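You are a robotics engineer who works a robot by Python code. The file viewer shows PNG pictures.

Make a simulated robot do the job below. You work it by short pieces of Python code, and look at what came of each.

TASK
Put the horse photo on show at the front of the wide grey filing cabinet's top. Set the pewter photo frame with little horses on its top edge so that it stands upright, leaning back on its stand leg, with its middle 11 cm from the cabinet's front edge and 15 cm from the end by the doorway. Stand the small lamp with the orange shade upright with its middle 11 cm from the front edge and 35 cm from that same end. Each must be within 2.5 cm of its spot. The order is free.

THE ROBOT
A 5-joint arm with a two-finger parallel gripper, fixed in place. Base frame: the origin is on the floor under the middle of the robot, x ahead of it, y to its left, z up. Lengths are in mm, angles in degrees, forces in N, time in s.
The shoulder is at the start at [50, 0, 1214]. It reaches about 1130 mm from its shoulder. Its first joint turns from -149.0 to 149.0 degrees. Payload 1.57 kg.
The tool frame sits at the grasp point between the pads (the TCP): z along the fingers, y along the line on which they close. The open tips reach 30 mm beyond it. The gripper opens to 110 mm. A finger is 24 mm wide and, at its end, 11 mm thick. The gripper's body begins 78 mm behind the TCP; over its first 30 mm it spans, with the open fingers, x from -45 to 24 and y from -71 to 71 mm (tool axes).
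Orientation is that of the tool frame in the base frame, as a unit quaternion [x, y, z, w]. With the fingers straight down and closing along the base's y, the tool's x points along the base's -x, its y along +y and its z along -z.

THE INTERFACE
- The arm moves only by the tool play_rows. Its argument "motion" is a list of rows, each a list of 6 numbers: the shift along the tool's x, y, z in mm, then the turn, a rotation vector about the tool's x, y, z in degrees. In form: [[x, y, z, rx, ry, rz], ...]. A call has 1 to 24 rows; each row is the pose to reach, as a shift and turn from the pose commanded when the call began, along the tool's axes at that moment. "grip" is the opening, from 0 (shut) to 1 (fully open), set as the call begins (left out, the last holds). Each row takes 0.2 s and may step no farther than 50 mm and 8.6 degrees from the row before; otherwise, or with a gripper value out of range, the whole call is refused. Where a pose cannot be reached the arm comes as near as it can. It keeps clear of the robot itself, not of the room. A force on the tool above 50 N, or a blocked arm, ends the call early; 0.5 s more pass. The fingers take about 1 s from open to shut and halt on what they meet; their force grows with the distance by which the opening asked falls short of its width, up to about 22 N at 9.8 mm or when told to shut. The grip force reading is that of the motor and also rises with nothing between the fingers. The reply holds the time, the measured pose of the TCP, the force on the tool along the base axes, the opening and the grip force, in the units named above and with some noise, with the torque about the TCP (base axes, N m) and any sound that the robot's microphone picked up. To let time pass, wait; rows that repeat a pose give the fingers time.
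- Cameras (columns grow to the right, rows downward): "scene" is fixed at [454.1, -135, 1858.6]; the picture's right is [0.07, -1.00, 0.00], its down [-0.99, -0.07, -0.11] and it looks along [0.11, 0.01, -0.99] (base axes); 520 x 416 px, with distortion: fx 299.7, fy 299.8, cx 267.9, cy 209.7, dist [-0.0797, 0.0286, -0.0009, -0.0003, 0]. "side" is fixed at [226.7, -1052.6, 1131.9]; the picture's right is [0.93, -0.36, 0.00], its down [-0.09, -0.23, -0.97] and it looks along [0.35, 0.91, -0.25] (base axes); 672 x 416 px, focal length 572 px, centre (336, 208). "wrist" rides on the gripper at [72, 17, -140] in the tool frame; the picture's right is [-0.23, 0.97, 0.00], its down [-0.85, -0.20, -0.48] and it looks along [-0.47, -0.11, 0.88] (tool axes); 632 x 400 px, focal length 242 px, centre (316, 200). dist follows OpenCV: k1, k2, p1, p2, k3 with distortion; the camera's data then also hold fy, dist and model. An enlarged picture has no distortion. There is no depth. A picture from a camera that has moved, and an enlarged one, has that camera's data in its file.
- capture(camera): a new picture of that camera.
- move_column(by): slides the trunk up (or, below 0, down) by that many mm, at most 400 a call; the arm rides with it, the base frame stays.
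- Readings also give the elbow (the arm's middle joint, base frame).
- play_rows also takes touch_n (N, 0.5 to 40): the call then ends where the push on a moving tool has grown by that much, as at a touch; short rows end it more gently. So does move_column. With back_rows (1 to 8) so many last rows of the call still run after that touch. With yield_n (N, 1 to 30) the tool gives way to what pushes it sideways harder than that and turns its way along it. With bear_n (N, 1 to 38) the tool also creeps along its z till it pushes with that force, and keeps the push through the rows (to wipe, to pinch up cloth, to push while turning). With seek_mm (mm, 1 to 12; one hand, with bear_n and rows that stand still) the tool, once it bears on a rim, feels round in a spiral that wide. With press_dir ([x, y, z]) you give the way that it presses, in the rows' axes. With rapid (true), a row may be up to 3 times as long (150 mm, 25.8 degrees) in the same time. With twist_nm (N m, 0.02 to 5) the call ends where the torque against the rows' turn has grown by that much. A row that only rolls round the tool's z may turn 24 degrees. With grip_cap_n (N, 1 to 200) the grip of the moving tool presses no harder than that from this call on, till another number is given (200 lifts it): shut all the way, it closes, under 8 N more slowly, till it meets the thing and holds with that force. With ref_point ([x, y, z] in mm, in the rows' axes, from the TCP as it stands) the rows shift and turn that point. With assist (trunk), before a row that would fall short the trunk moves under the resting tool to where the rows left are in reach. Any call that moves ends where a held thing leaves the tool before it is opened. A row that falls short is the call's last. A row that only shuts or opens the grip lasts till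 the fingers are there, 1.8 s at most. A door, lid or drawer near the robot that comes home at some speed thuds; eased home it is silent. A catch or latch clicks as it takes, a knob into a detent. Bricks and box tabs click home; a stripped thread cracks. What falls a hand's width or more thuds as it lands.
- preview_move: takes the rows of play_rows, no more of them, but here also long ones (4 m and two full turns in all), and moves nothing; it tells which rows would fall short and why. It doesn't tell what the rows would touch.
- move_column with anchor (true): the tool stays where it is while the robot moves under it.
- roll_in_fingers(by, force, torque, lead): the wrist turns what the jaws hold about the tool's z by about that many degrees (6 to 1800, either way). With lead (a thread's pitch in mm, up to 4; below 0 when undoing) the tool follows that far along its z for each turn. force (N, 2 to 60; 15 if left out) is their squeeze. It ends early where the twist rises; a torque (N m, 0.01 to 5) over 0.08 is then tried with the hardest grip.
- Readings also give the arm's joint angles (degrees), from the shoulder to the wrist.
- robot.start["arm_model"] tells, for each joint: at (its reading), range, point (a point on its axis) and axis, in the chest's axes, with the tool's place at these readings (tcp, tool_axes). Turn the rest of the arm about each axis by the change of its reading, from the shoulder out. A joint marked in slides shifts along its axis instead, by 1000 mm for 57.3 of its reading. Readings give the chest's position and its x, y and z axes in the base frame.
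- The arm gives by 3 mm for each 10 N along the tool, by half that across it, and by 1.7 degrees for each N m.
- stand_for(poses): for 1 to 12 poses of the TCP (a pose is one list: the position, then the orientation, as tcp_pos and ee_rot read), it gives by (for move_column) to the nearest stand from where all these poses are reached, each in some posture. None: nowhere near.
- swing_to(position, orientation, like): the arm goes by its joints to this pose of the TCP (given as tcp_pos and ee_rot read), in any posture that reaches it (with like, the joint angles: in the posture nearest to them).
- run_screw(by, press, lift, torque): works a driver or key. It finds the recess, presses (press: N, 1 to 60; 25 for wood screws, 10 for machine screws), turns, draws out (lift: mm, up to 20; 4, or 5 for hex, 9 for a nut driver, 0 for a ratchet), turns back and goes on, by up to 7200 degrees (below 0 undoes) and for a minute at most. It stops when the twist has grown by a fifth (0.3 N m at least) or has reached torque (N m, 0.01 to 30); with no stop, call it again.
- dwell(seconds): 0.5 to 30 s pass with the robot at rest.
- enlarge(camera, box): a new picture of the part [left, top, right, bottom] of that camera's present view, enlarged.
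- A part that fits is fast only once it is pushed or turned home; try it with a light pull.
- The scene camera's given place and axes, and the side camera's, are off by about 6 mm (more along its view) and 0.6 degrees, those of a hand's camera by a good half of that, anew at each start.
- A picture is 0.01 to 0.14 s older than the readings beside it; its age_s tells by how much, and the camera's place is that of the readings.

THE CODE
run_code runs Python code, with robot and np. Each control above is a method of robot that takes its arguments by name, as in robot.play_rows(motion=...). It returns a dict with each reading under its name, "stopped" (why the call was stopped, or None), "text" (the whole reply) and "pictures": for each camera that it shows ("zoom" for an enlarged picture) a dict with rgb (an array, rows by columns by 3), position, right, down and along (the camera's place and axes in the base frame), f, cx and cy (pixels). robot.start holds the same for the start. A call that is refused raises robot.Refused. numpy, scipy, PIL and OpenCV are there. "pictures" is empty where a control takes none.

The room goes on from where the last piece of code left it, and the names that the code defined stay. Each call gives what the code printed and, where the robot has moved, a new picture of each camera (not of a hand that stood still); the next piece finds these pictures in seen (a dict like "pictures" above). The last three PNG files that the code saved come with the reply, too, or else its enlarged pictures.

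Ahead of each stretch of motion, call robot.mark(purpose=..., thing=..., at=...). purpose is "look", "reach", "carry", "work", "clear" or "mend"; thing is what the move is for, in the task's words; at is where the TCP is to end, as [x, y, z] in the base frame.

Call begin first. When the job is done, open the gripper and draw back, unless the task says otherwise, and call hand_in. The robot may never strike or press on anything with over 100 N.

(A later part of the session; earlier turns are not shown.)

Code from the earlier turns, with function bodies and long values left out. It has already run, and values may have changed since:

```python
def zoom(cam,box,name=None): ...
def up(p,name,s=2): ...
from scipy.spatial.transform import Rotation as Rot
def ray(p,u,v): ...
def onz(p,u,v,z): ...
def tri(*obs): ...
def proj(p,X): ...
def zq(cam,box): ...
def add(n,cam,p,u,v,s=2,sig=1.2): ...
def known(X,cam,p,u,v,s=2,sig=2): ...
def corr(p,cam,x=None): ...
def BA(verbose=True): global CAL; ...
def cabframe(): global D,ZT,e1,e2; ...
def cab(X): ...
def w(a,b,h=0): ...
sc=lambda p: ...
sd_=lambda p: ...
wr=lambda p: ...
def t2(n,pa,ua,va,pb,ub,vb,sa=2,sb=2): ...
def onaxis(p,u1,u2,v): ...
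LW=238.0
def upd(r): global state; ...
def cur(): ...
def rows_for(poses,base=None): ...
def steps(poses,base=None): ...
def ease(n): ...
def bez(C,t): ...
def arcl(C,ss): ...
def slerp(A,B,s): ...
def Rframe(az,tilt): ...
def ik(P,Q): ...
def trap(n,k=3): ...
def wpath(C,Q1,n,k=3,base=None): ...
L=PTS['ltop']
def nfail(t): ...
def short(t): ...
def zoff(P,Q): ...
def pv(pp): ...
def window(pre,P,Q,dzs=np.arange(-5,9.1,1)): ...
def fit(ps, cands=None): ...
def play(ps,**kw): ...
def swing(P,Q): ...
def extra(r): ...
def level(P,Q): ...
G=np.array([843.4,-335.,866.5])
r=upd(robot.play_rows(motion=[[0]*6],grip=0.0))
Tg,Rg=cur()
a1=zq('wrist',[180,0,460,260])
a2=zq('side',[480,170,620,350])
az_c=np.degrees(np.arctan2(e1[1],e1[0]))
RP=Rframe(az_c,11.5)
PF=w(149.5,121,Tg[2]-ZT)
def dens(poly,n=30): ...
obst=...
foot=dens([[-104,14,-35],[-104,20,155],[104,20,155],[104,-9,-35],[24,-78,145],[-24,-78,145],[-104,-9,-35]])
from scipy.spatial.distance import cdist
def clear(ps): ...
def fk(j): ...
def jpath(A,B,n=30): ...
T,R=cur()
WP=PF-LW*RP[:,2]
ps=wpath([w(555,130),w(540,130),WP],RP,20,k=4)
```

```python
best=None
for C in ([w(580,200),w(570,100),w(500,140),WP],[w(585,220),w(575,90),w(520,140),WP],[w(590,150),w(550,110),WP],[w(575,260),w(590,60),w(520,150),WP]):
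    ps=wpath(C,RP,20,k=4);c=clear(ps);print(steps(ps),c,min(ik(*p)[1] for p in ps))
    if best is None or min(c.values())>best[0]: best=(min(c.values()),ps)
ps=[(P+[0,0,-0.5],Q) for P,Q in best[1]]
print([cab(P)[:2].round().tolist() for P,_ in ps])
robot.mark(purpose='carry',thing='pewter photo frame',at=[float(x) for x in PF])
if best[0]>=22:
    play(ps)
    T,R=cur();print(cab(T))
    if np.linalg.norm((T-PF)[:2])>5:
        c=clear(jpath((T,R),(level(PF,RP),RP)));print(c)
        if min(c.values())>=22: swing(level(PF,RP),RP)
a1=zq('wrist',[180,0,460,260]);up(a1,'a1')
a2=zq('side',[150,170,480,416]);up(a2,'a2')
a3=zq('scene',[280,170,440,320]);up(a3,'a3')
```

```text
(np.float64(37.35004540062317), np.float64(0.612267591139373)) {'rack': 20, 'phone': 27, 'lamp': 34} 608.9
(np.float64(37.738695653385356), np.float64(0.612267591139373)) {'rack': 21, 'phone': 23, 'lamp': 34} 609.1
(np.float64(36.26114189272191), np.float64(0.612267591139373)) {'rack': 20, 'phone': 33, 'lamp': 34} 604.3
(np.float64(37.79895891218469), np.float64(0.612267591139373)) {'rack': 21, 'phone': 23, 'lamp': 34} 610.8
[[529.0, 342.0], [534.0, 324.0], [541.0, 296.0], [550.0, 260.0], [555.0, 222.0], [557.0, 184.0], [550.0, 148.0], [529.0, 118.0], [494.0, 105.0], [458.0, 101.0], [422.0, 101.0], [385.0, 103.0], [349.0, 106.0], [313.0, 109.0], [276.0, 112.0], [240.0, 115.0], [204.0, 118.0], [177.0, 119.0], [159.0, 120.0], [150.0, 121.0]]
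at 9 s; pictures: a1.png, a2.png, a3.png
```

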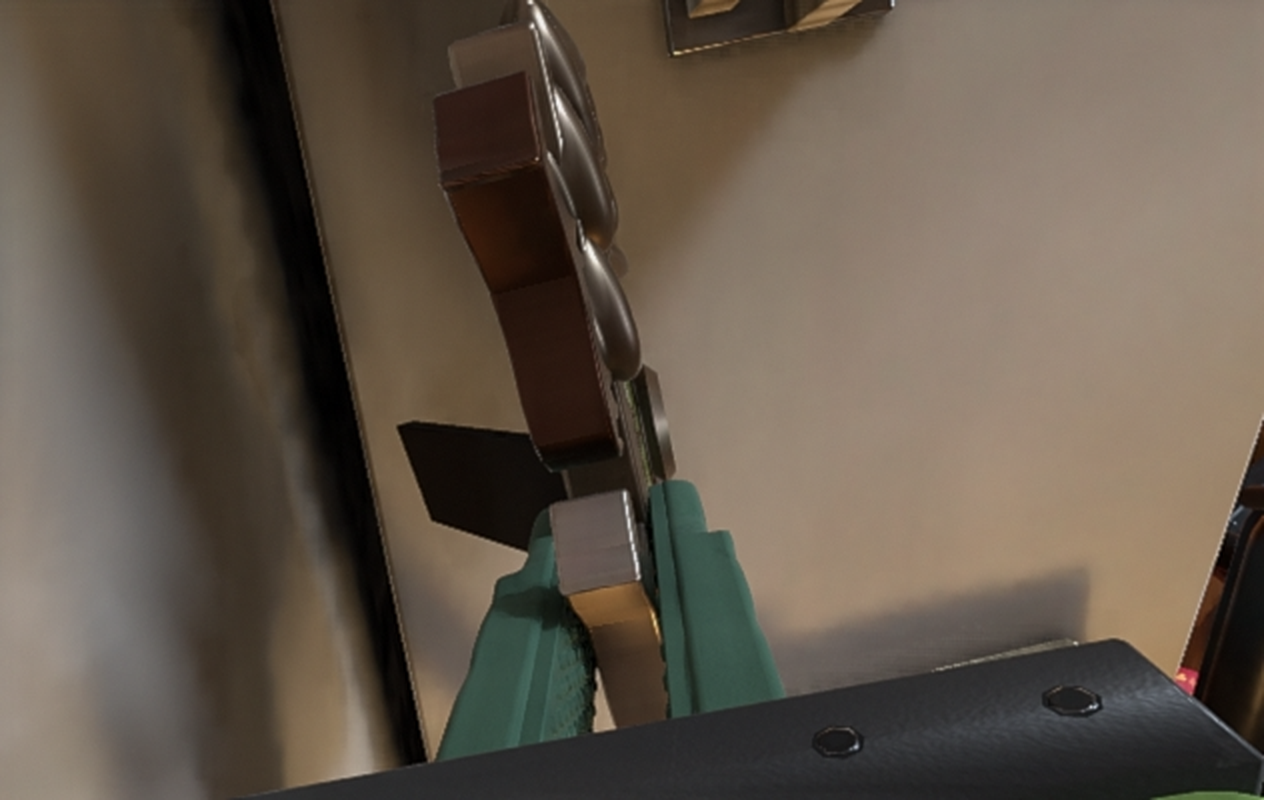

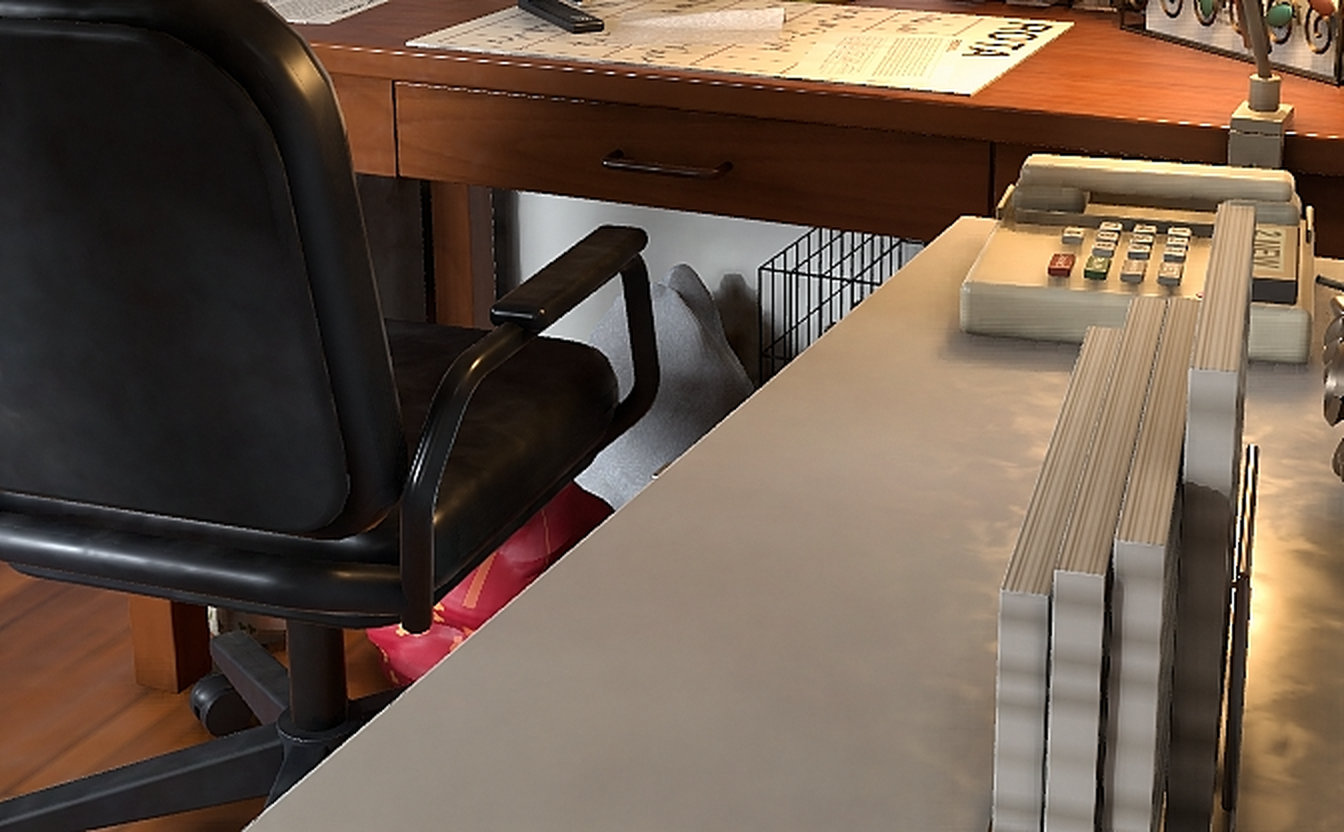

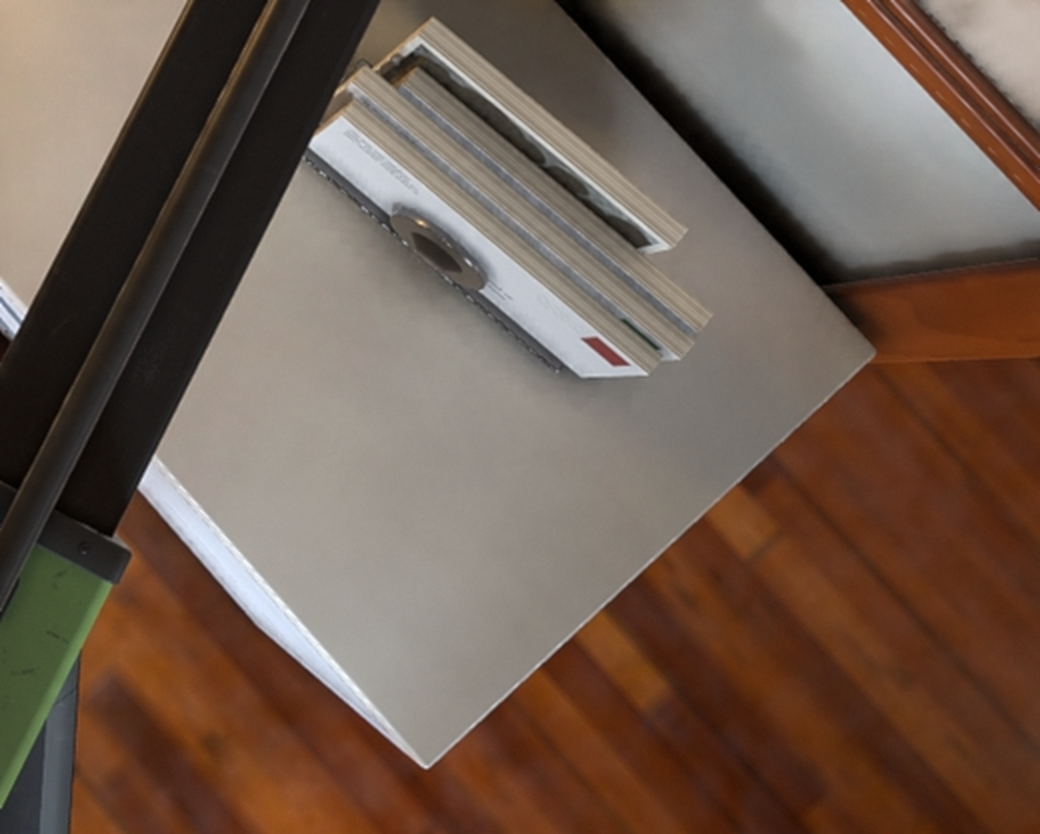

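```python
from scipy.interpolate import PchipInterpolator, CubicSpline
def spath(pts,Q1,n,k=3):
    T,R=cur();Wz=(T-LW*R[:,2])[2]
    X=np.array([T[:2]]+[np.array(p)[:2] for p in pts]);l=np.r_[0,np.cumsum(np.linalg.norm(np.diff(X,axis=0),axis=1))]
    cs=CubicSpline(l,X,bc_type='natural');out=[]
    for s in trap(n,k):
        Q=slerp(R,Q1,s);out.append((np.r_[cs(s*l[-1]),Wz+LW*Q[2,2]],Q))
    return out
ps=spath([w(541,300),w(540,200),w(510,125),w(430,105),PF],RP,20,k=4)
c=clear(ps);print(steps(ps),c,[cab(P)[:2].round().tolist() for P,_ in ps])
ps=[(P+[0,0,-0.5],Q) for P,Q in ps]
robot.mark(purpose='carry',thing='pewter photo frame',at=[float(x) for x in PF])
if min(c.values())>=22:
    play(ps)
    T,R=cur();print(cab(T))
    if np.linalg.norm((T-PF)[:2])>5:
        c=clear(jpath((T,R),(level(PF,RP),RP)));print(c)
        if min(c.values())>=22: swing(level(PF,RP),RP)
    a1=zq('wrist',[0,0,632,400]);up(a1,'a1')
    a2=zq('side',[150,170,480,416]);up(a2,'a2')
    a3=zq('scene',[280,170,440,320]);up(a3,'a3')
```

```text
(np.float64(38.20924980813296), np.float64(0.612267591139373)) {'rack': 21, 'phone': 41, 'lamp': 33} [[529.0, 342.0], [534.0, 326.0], [541.0, 300.0], [545.0, 266.0], [544.0, 231.0], [539.0, 195.0], [530.0, 158.0], [514.0, 128.0], [485.0, 112.0], [449.0, 106.0], [411.0, 104.0], [374.0, 104.0], [338.0, 105.0], [302.0, 107.0], [268.0, 109.0], [234.0, 112.0], [200.0, 116.0], [175.0, 118.0], [158.0, 120.0], [150.0, 121.0]]
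at 9 s; pictures: none, as the robot has not moved
```

```python
print([clear([p])['rack'] for p in ps])
play(ps)
T,R=cur();print(cab(T))
if np.linalg.norm((T-PF)[:2])>5:
    c=clear(jpath((T,R),(level(PF,RP),RP)));print(c)
    if min(c.values())>=20: swing(level(PF,RP),RP)
a1=zq('wrist',[0,0,632,400]);up(a1,'a1')
a2=zq('side',[150,170,480,416]);up(a2,'a2')
a3=zq('scene',[280,170,440,320]);up(a3,'a3')
```

```text
[21, 23, 34, 43, 47, 47, 52, 69, 76, 70, 62, 66, 69, 72, 75, 77, 79, 80, 81, 81]
{'stopped': None, 'time': 11.4, 'tcp_pos': [570.7, -260.4, 902.9], 'ee_rot': [-0.416, 0.905, 0.08, -0.037], 'force': [1.2, -1.0, -0.1], 'ft_torque': [-0.14, -0.11, -0.06], 'grip_width': 13.9, 'finger_force': 22.4, 'joint angles': [27.6, 0.0, 0.0, 5.9, 2.3, -99.8, -76.8], 'chest position': [-0.4, 1.0, 1138.4]}
>> out of reach, approached as far as the arm can: row 12 (row 12: the arm can't take that pose from this posture; short by 12.0 mm and 0.0 degrees)
>> joints allow a turn about the tool's z of: [240.0, -90.0]
goal [ 415.7 -439.6  906. ] [-0.382  0.919  0.093 -0.038]
[385.9 104.6 190. ]
{'rack': 57, 'phone': 182, 'lamp': 296}
{'stopped': None, 'time': 13.1, 'tcp_pos': [415.6, -439.8, 906.0], 'ee_rot': [-0.381, 0.919, 0.094, -0.04], 'force': [0.5, 0.1, -1.7], 'ft_torque': [0.1, -0.13, -0.06], 'grip_width': 13.9, 'finger_force': 21.8, 'joint angles': [49.8, 0.0, 0.0, 5.7, -1.1, -101.6, -95.0], 'chest position': [-0.5, 0.9, 1138.4]}
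goal [ 415.7 -439.6  905.3] [-0.382  0.919  0.093 -0.038] [ 4.9900e+01  6.1870e+02 -1.0000e+00 -1.0150e+02 -9.5100e+01  1.1386e+03]
at 13 s; pictures: scene, wrist, side, a1.png, a2.png, a3.png
```

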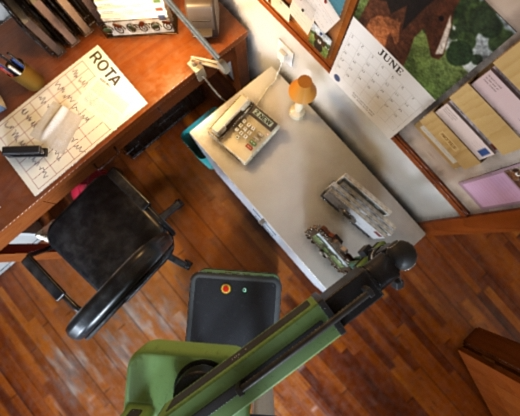

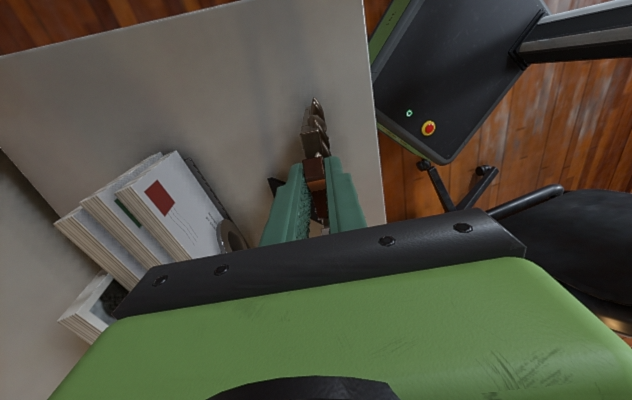

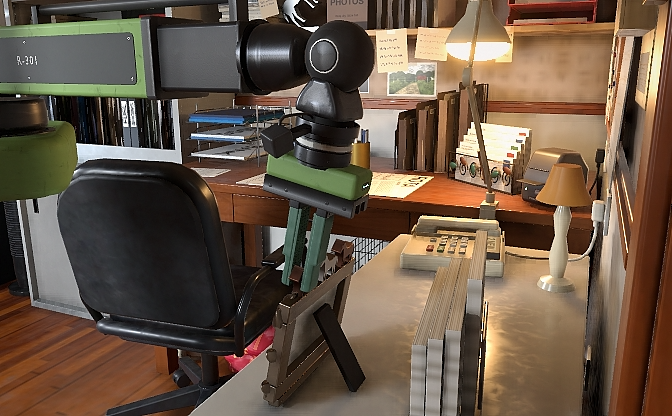

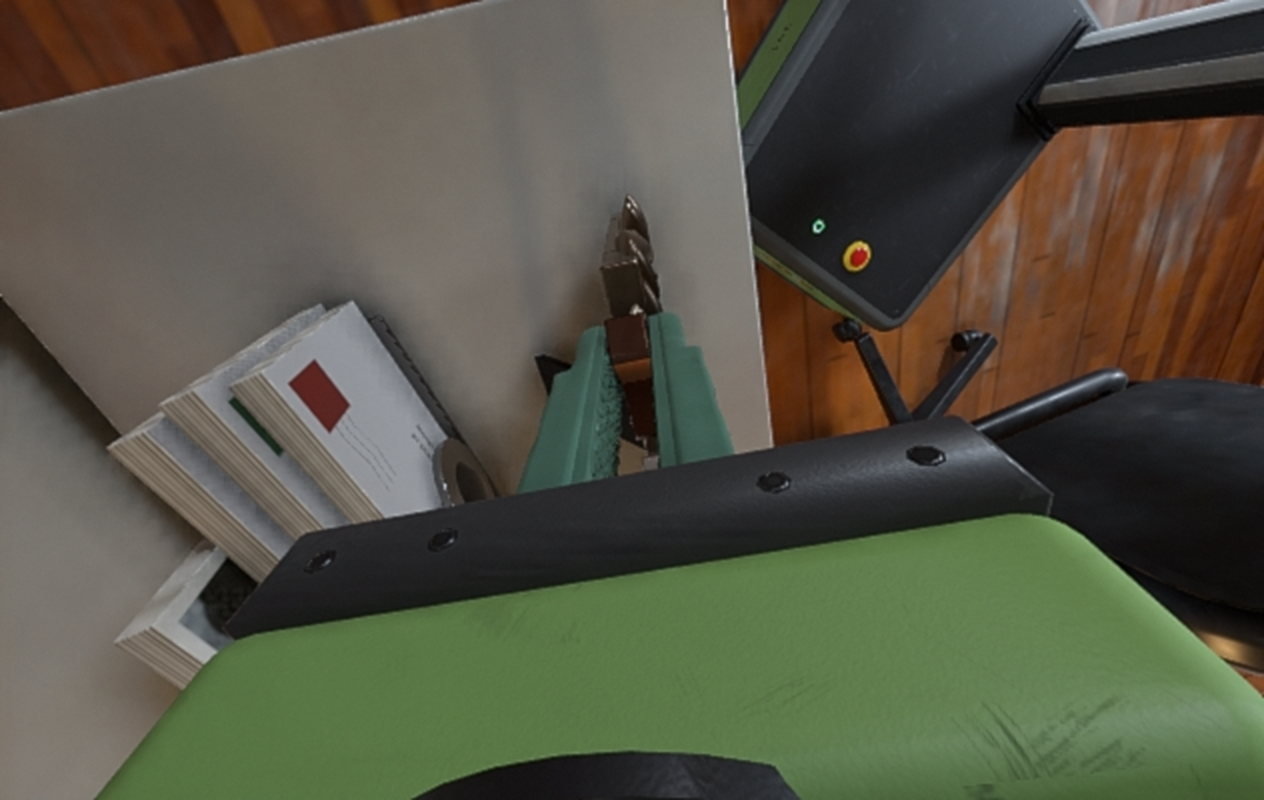

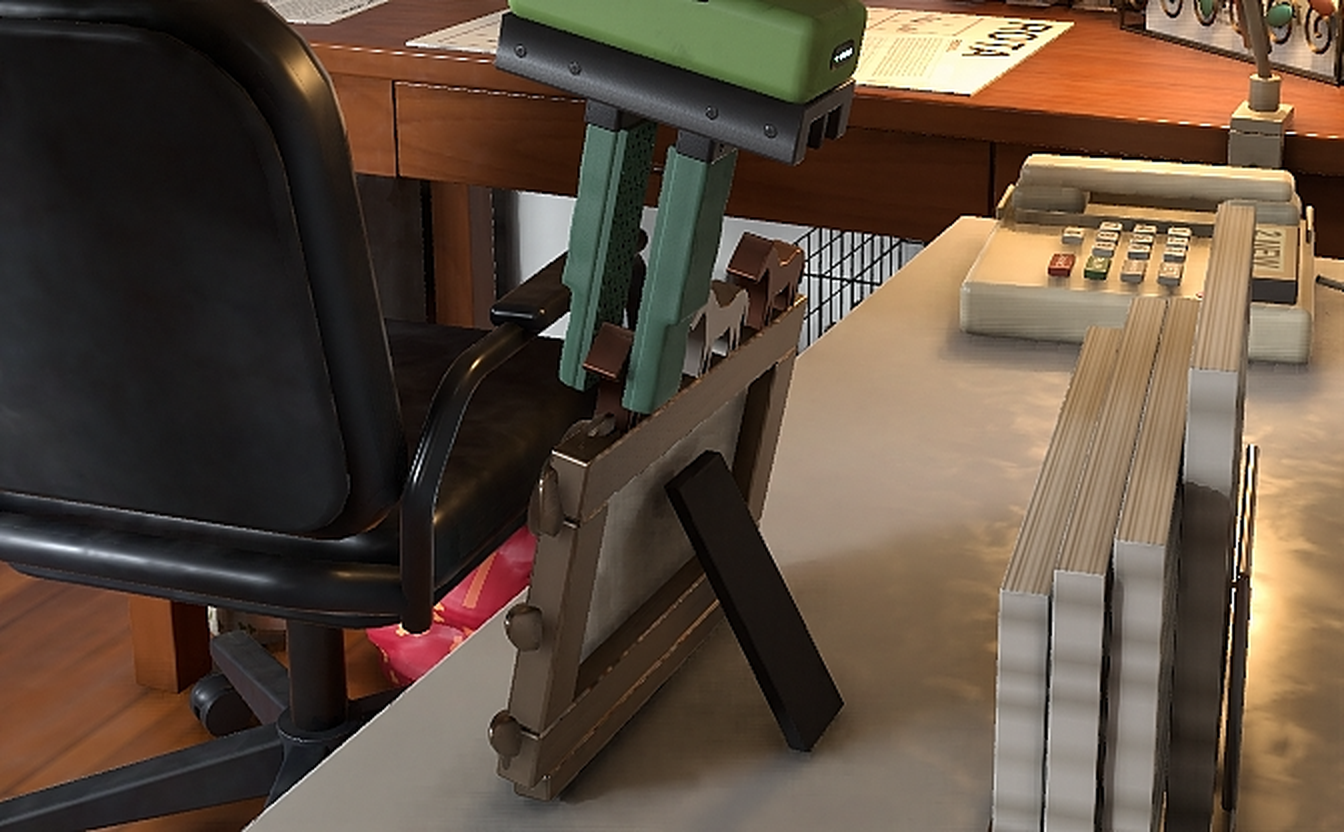

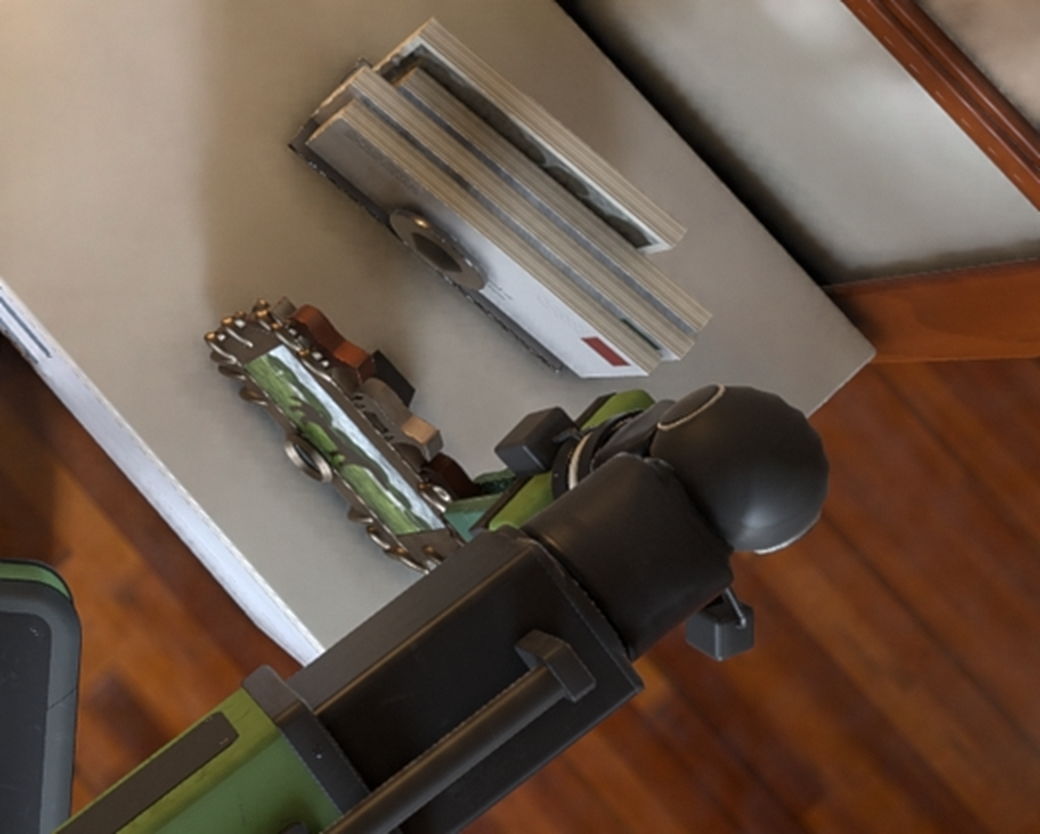

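```python
rr=[robot.capture(camera='scene') for _ in range(6)]
print(rr[0].keys());print(rr[0]['text']);print([ (r.get('time'),r.get('force')) for r in rr])
for uv in ((0,112),(240,57),(490,0),(724,0),(748,230),(772,445)): print('edge',cab(onz(wr(a1),uv[0]/2,uv[1]/2,ZT)))
b1=zq('side',[240,230,390,416]);up(b1,'b1')
b2=zq('scene',[295,210,381,285]);up(b2,'b2')
b3=zq('wrist',[230,80,400,250]);up(b3,'b3')
```

```text
dict_keys(['stopped', 'text', 'taken', 'pictures'])
taken
[(None, None), (None, None), (None, None), (None, None), (None, None), (None, None)]
edge [ -0.7 375.3   0. ]
edge [1.00e-01 2.58e+02 0.00e+00]
edge [  1.1 127.    0. ]
edge [25.2 -1.3  0. ]
edge [153.9  -0.4   0. ]
edge [338.4  -0.6   0. ]
at 13 s; pictures: b1.png, b2.png, b3.png
```

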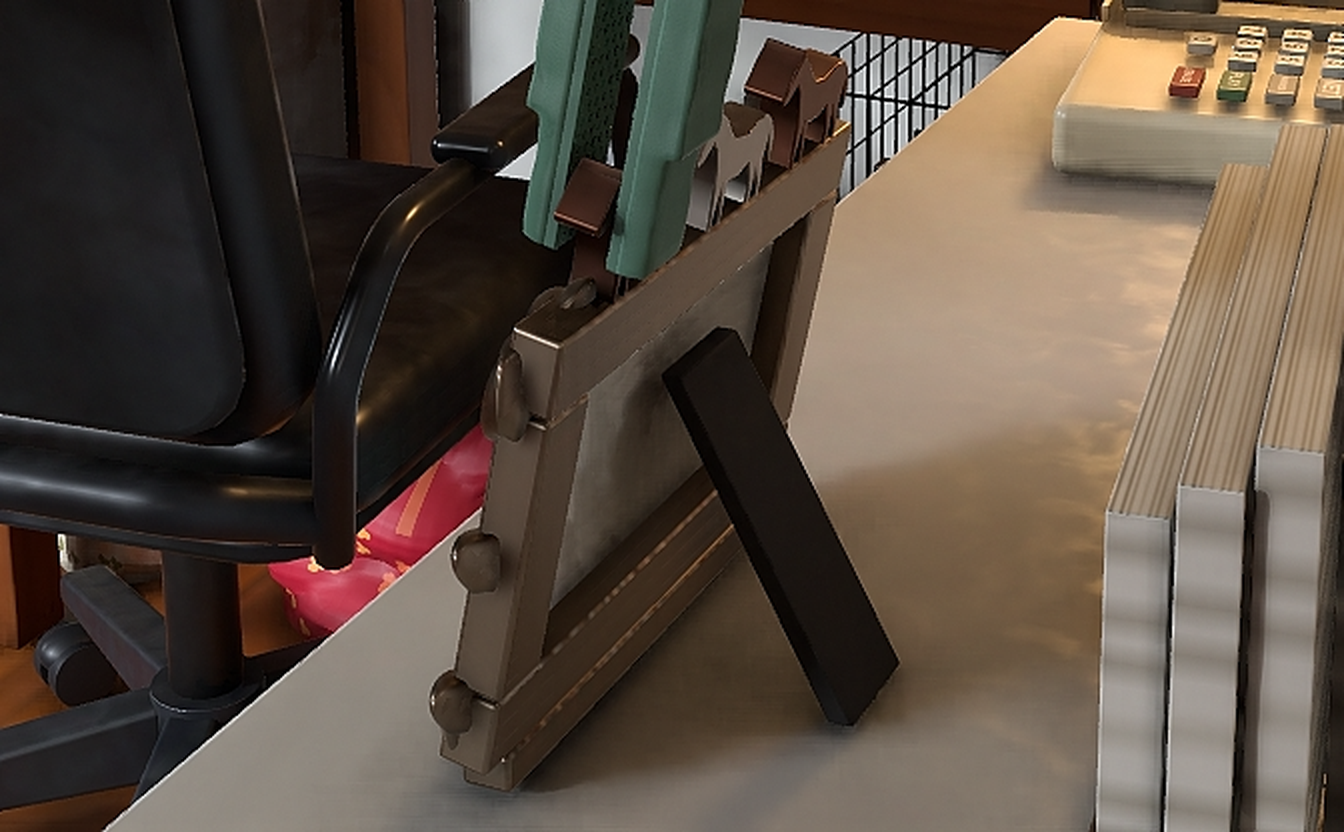

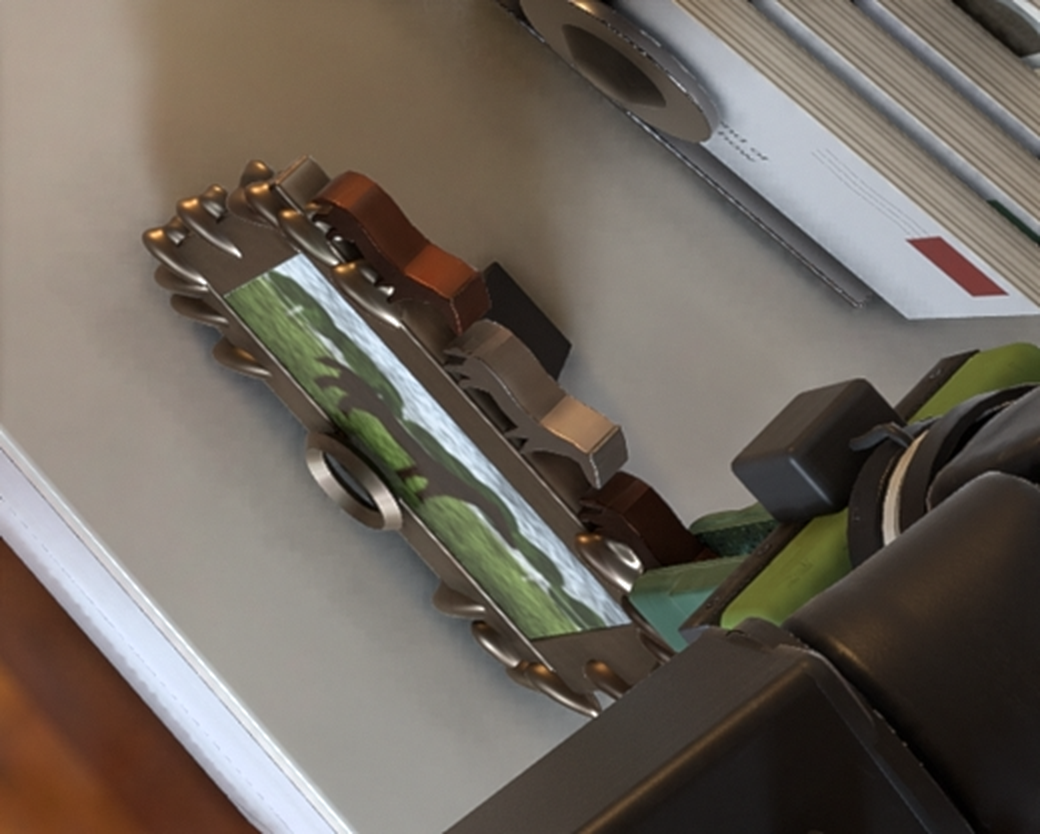

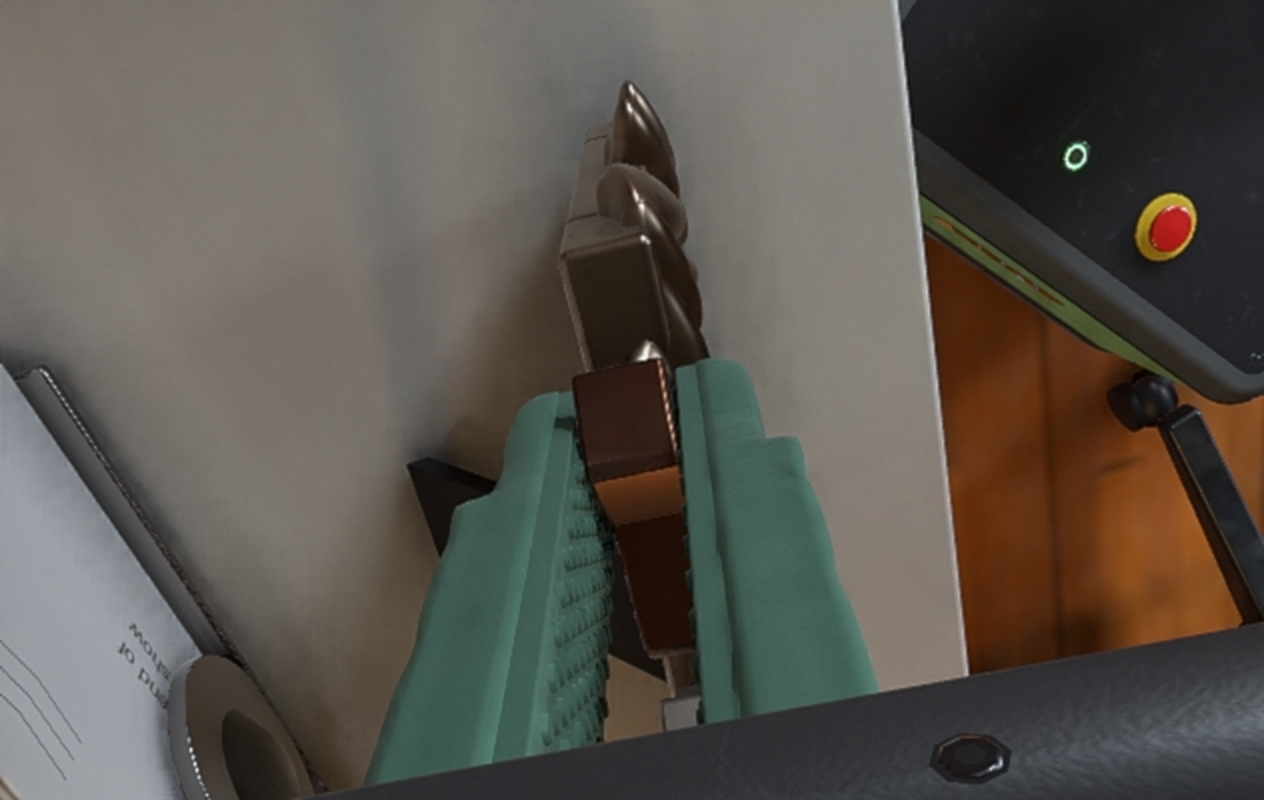

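```python
t2('top back far',b2,307,155,b1,851,124)
X,e=tri((wr(b3),559/2,256/2),(sd_(b1),560/2,346/2));print('top back near',cab(X),e)
X,e=tri((wr(b3),647/2,234/2),(sd_(b1),515/2,328/2));print('top front near',cab(X),e)
for n,uv in (('leg near',(851,726)),('leg far',(900,664)),('foot back near',(511,792)),('foot front near',(465,779))): print(n,cab(onz(sd_(b1),uv[0]/2,uv[1]/2,ZT)))
t2('leg near',b2,571,345,b1,851,726);t2('leg far',b2,496,261,b1,900,664)
for n,uv,z in (('TL',(299,253),837.5),('TR',(631,624),837.5),('BL',(225,296),752.8),('BR',(529,640),752.8)): print(n,cab(onz(sc(b2),uv[0]/2,uv[1]/2,z)))
print('hf',cab(onz(sc(b2),590/2,455/2,899.5)),'hb',cab(onz(sc(b2),621/2,427/2,898.5)))
print('leg top', [cab(o+d*((w(0,112)-o)@e2)/(d@e2)) for o,d in [ray(sd_(b1),680/2,378/2),ray(sd_(b1),735/2,331/2)]])
```

```text
top back far [ 534.3 -318.6  856.5] [318.9 119.9 143.6] [0.1, 0.1]
top back near [120.6 118.8 145.7] [0.5, 0.5]
top front near [120.7 104.8 148.3] [1.0, 1.0]
leg near [204.6 166.8   0. ]
leg far [242.3 167.7   0. ]
foot back near [135.4  91.8   0. ]
foot front near [135.7  76.7   0. ]
leg near [ 484.9 -439.2  717.2] [198.6 169.8   4.3] [0.6, 0.6]
leg far [ 512.4 -411.9  716.2] [237.3 170.1   3.3] [0.5, 0.5]
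TL [296.4 100.9 124.6]
TR [143.5 101.6 124.6]
BL [294.2  85.6  39.9]
BR [141.7  85.7  39.9]
hf [202.3 115.8 186.6] hb [202.1 128.4 185.6]
leg top [array([205.4, 112. , 100. ]), array([244.1, 112. ,  99.4])]
at 13 s; pictures: none, as the robot has not moved
```

```python
T,R=cur();d=-69*e1+7*e2
robot.mark(purpose='mend',thing='pewter photo frame',at=[float(x) for x in T+d])
play([(T+d*s,R) for s in trap(7,2)])
print(cab(cur()[0]))
b1=zq('side',[210,230,380,416]);up(b1,'b1')
b2=zq('scene',[300,215,386,290]);up(b2,'b2')
b3=zq('wrist',[230,80,400,250]);up(b3,'b3')
```

```text
{'stopped': None, 'time': 14.9, 'tcp_pos': [372.2, -493.9, 906.9], 'ee_rot': [-0.381, 0.919, 0.093, -0.041], 'force': [-0.5, -0.3, -2.6], 'ft_torque': [0.02, -0.05, -0.02], 'grip_width': 13.9, 'finger_force': 22.0, 'joint angles': [55.8, 0.0, 0.0, 6.7, -2.4, -101.4, -101.1], 'chest position': [-1.4, 0.1, 1139.5]}
>> joints allow a turn about the tool's z of: [270.0, -70.0]
goal [ 371.9 -493.7  906. ] [-0.381  0.919  0.094 -0.04 ]
[ 80.3 128.5 194. ]
at 15 s; pictures: scene, wrist, side, b1.png, b2.png, b3.png
```

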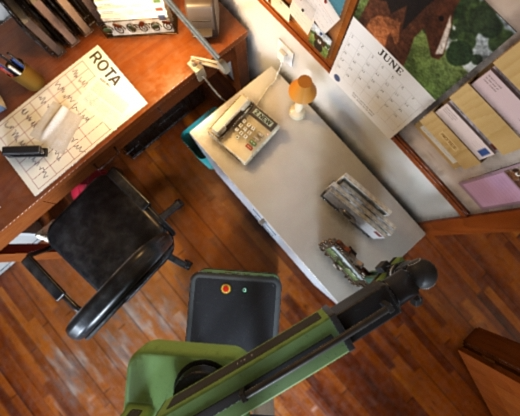

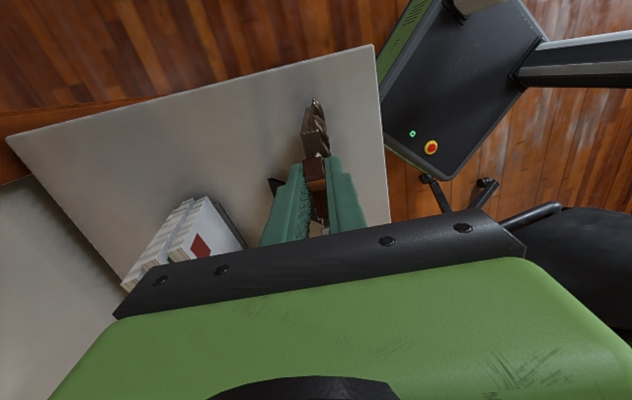

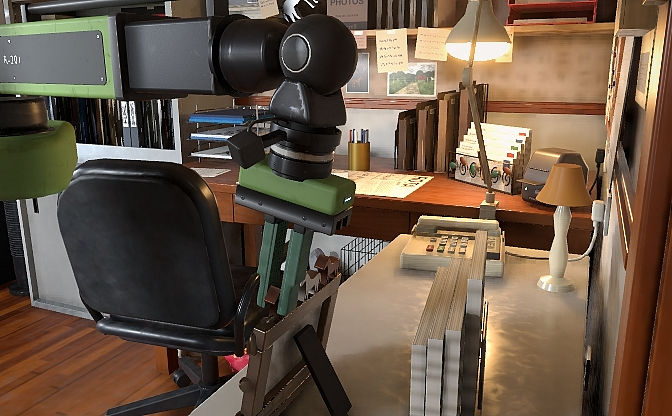

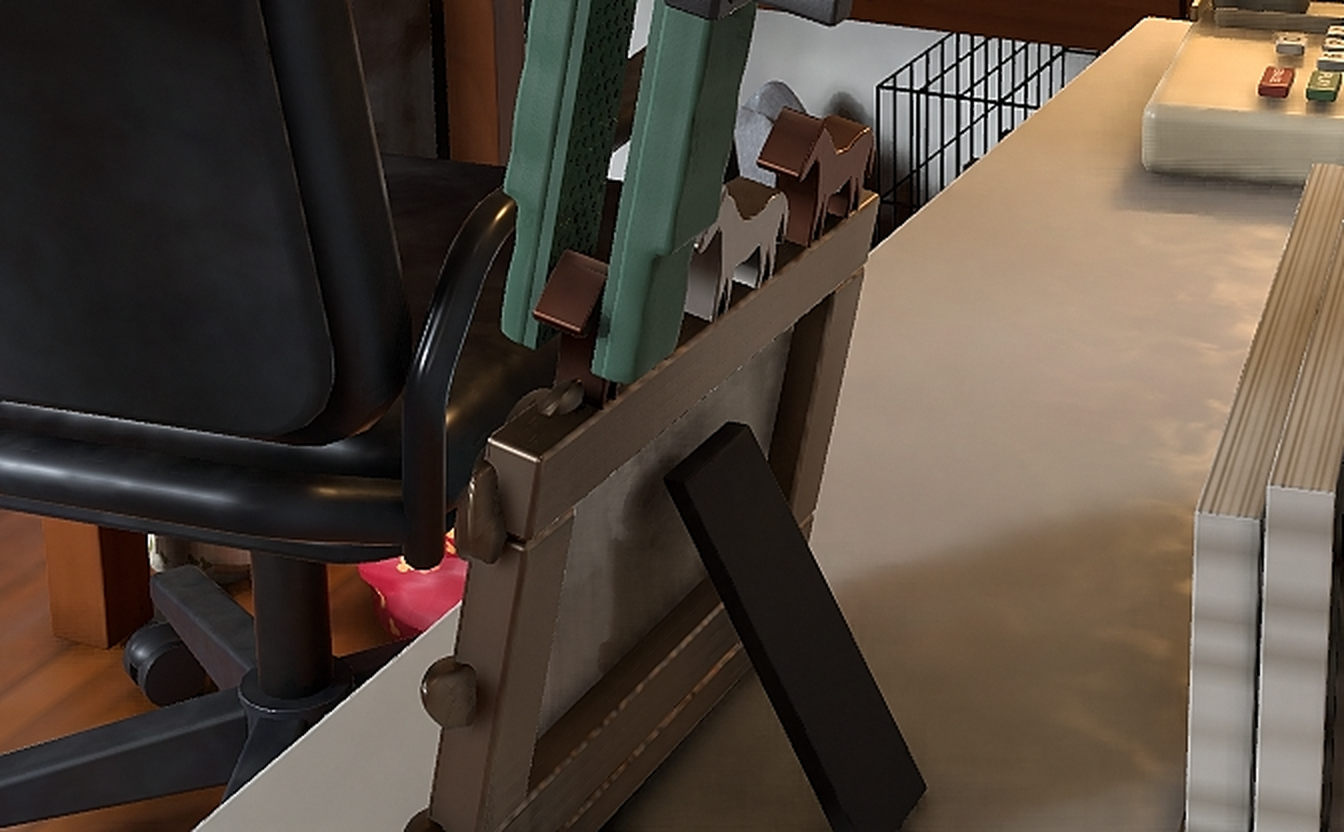

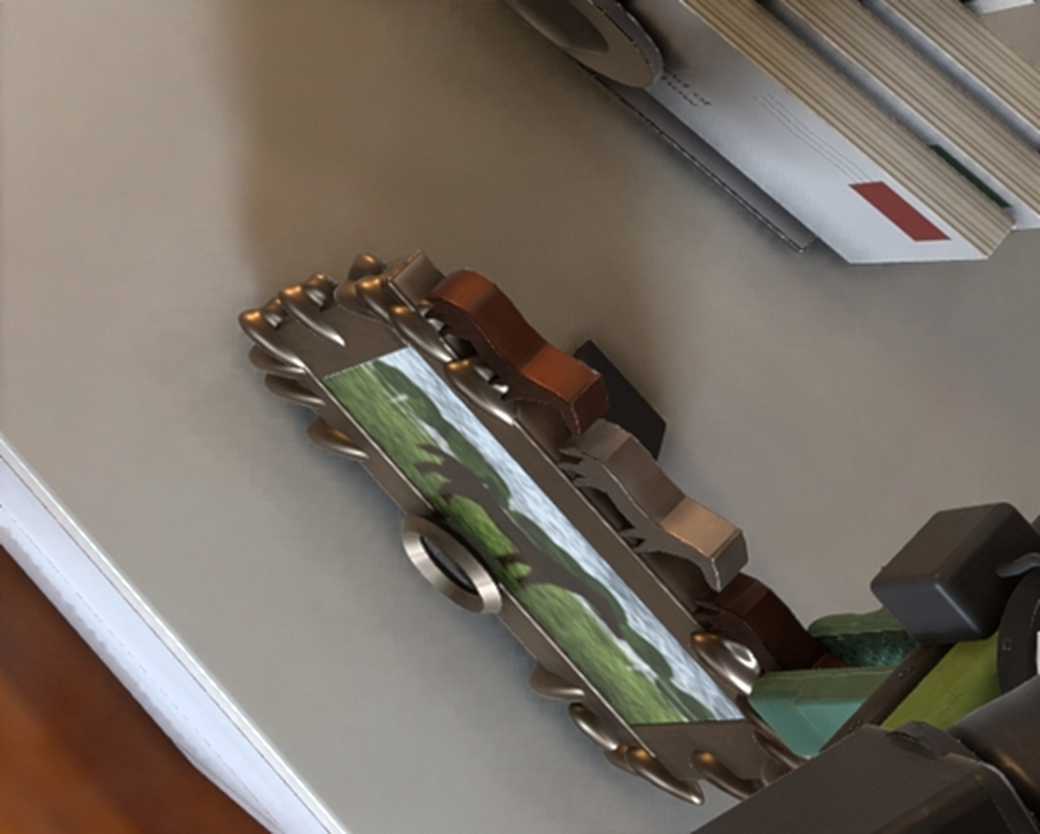

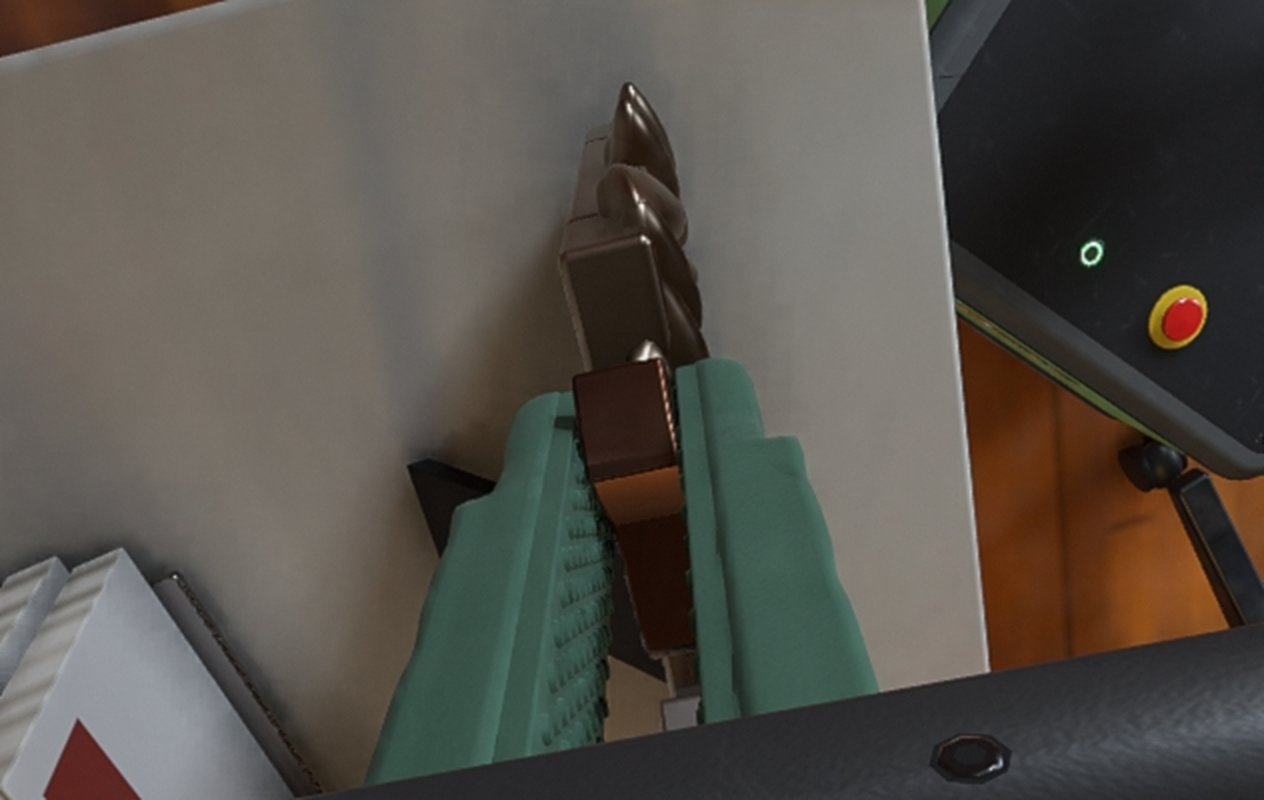

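```python
t2('top back far',b2,420,249,b1,880,195)
X,e=tri((wr(b3),559/2,256/2),(sd_(b1),541/2,461/2));print('top back near',cab(X),e)
T,R=cur()
robot.mark(purpose='carry',thing='pewter photo frame',at=[float(x) for x in T-[0,0,3]])
extra(upd(robot.move_column(by=-3)))
T,R=cur()
robot.mark(purpose='clear',thing='pewter photo frame',at=[float(x) for x in T+[0,0,50]])
extra(upd(robot.play_rows(motion=[[0]*6],grip=0.6)))
extra(upd(robot.move_column(by=50)))
b1=zq('side',[210,200,380,416]);up(b1,'b1')
b2=zq('scene',[300,215,386,290]);up(b2,'b2')
b4=zq('scene',[30,150,300,416]);up(b4,'b4')
```

```text
top back far [ 491.9 -373.   856.7] [250.5 128.1 143.8] [0.3, 0.3]
top back near [ 52.5 127.  146. ] [0.4, 0.4]
{'stopped': None, 'time': 15.6, 'tcp_pos': [373.1, -493.4, 903.4], 'ee_rot': [-0.382, 0.918, 0.095, -0.04], 'force': [0.5, -1.8, 5.5], 'ft_torque': [0.2, -0.06, -0.02], 'grip_width': 13.9, 'finger_force': 22.3, 'joint angles': [55.9, 0.0, 0.0, 6.8, -2.3, -101.6, -101.3], 'chest position': [-0.6, 0.5, 1134.5]}
{'stopped': None, 'time': 16.8, 'tcp_pos': [373.9, -492.9, 902.7], 'ee_rot': [-0.382, 0.919, 0.094, -0.041], 'force': [0.0, -0.1, -0.4], 'ft_torque': [0.04, 0.0, -0.03], 'grip_width': 66.4, 'finger_force': 0.1, 'joint angles': [55.8, 0.0, 0.0, 6.7, -2.5, -101.4, -101.2], 'chest position': [-0.3, 0.3, 1134.4]}
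>> mean force: [0.12, -0.17, -0.83]
>> joints allow a turn about the tool's z of: [270.0, -70.0]
{'stopped': None, 'time': 17.9, 'tcp_pos': [373.5, -494.8, 953.3], 'ee_rot': [-0.382, 0.919, 0.094, -0.041], 'force': [-0.2, 1.0, -1.1], 'ft_torque': [0.0, 0.0, 0.0], 'grip_width': 66.4, 'finger_force': 0.0, 'joint angles': [55.8, 0.0, 0.0, 6.7, -2.5, -101.4, -101.2], 'chest position': [-0.4, 0.2, 1186.8]}
at 18 s; pictures: scene, wrist, side, b1.png, b2.png, b4.png
```

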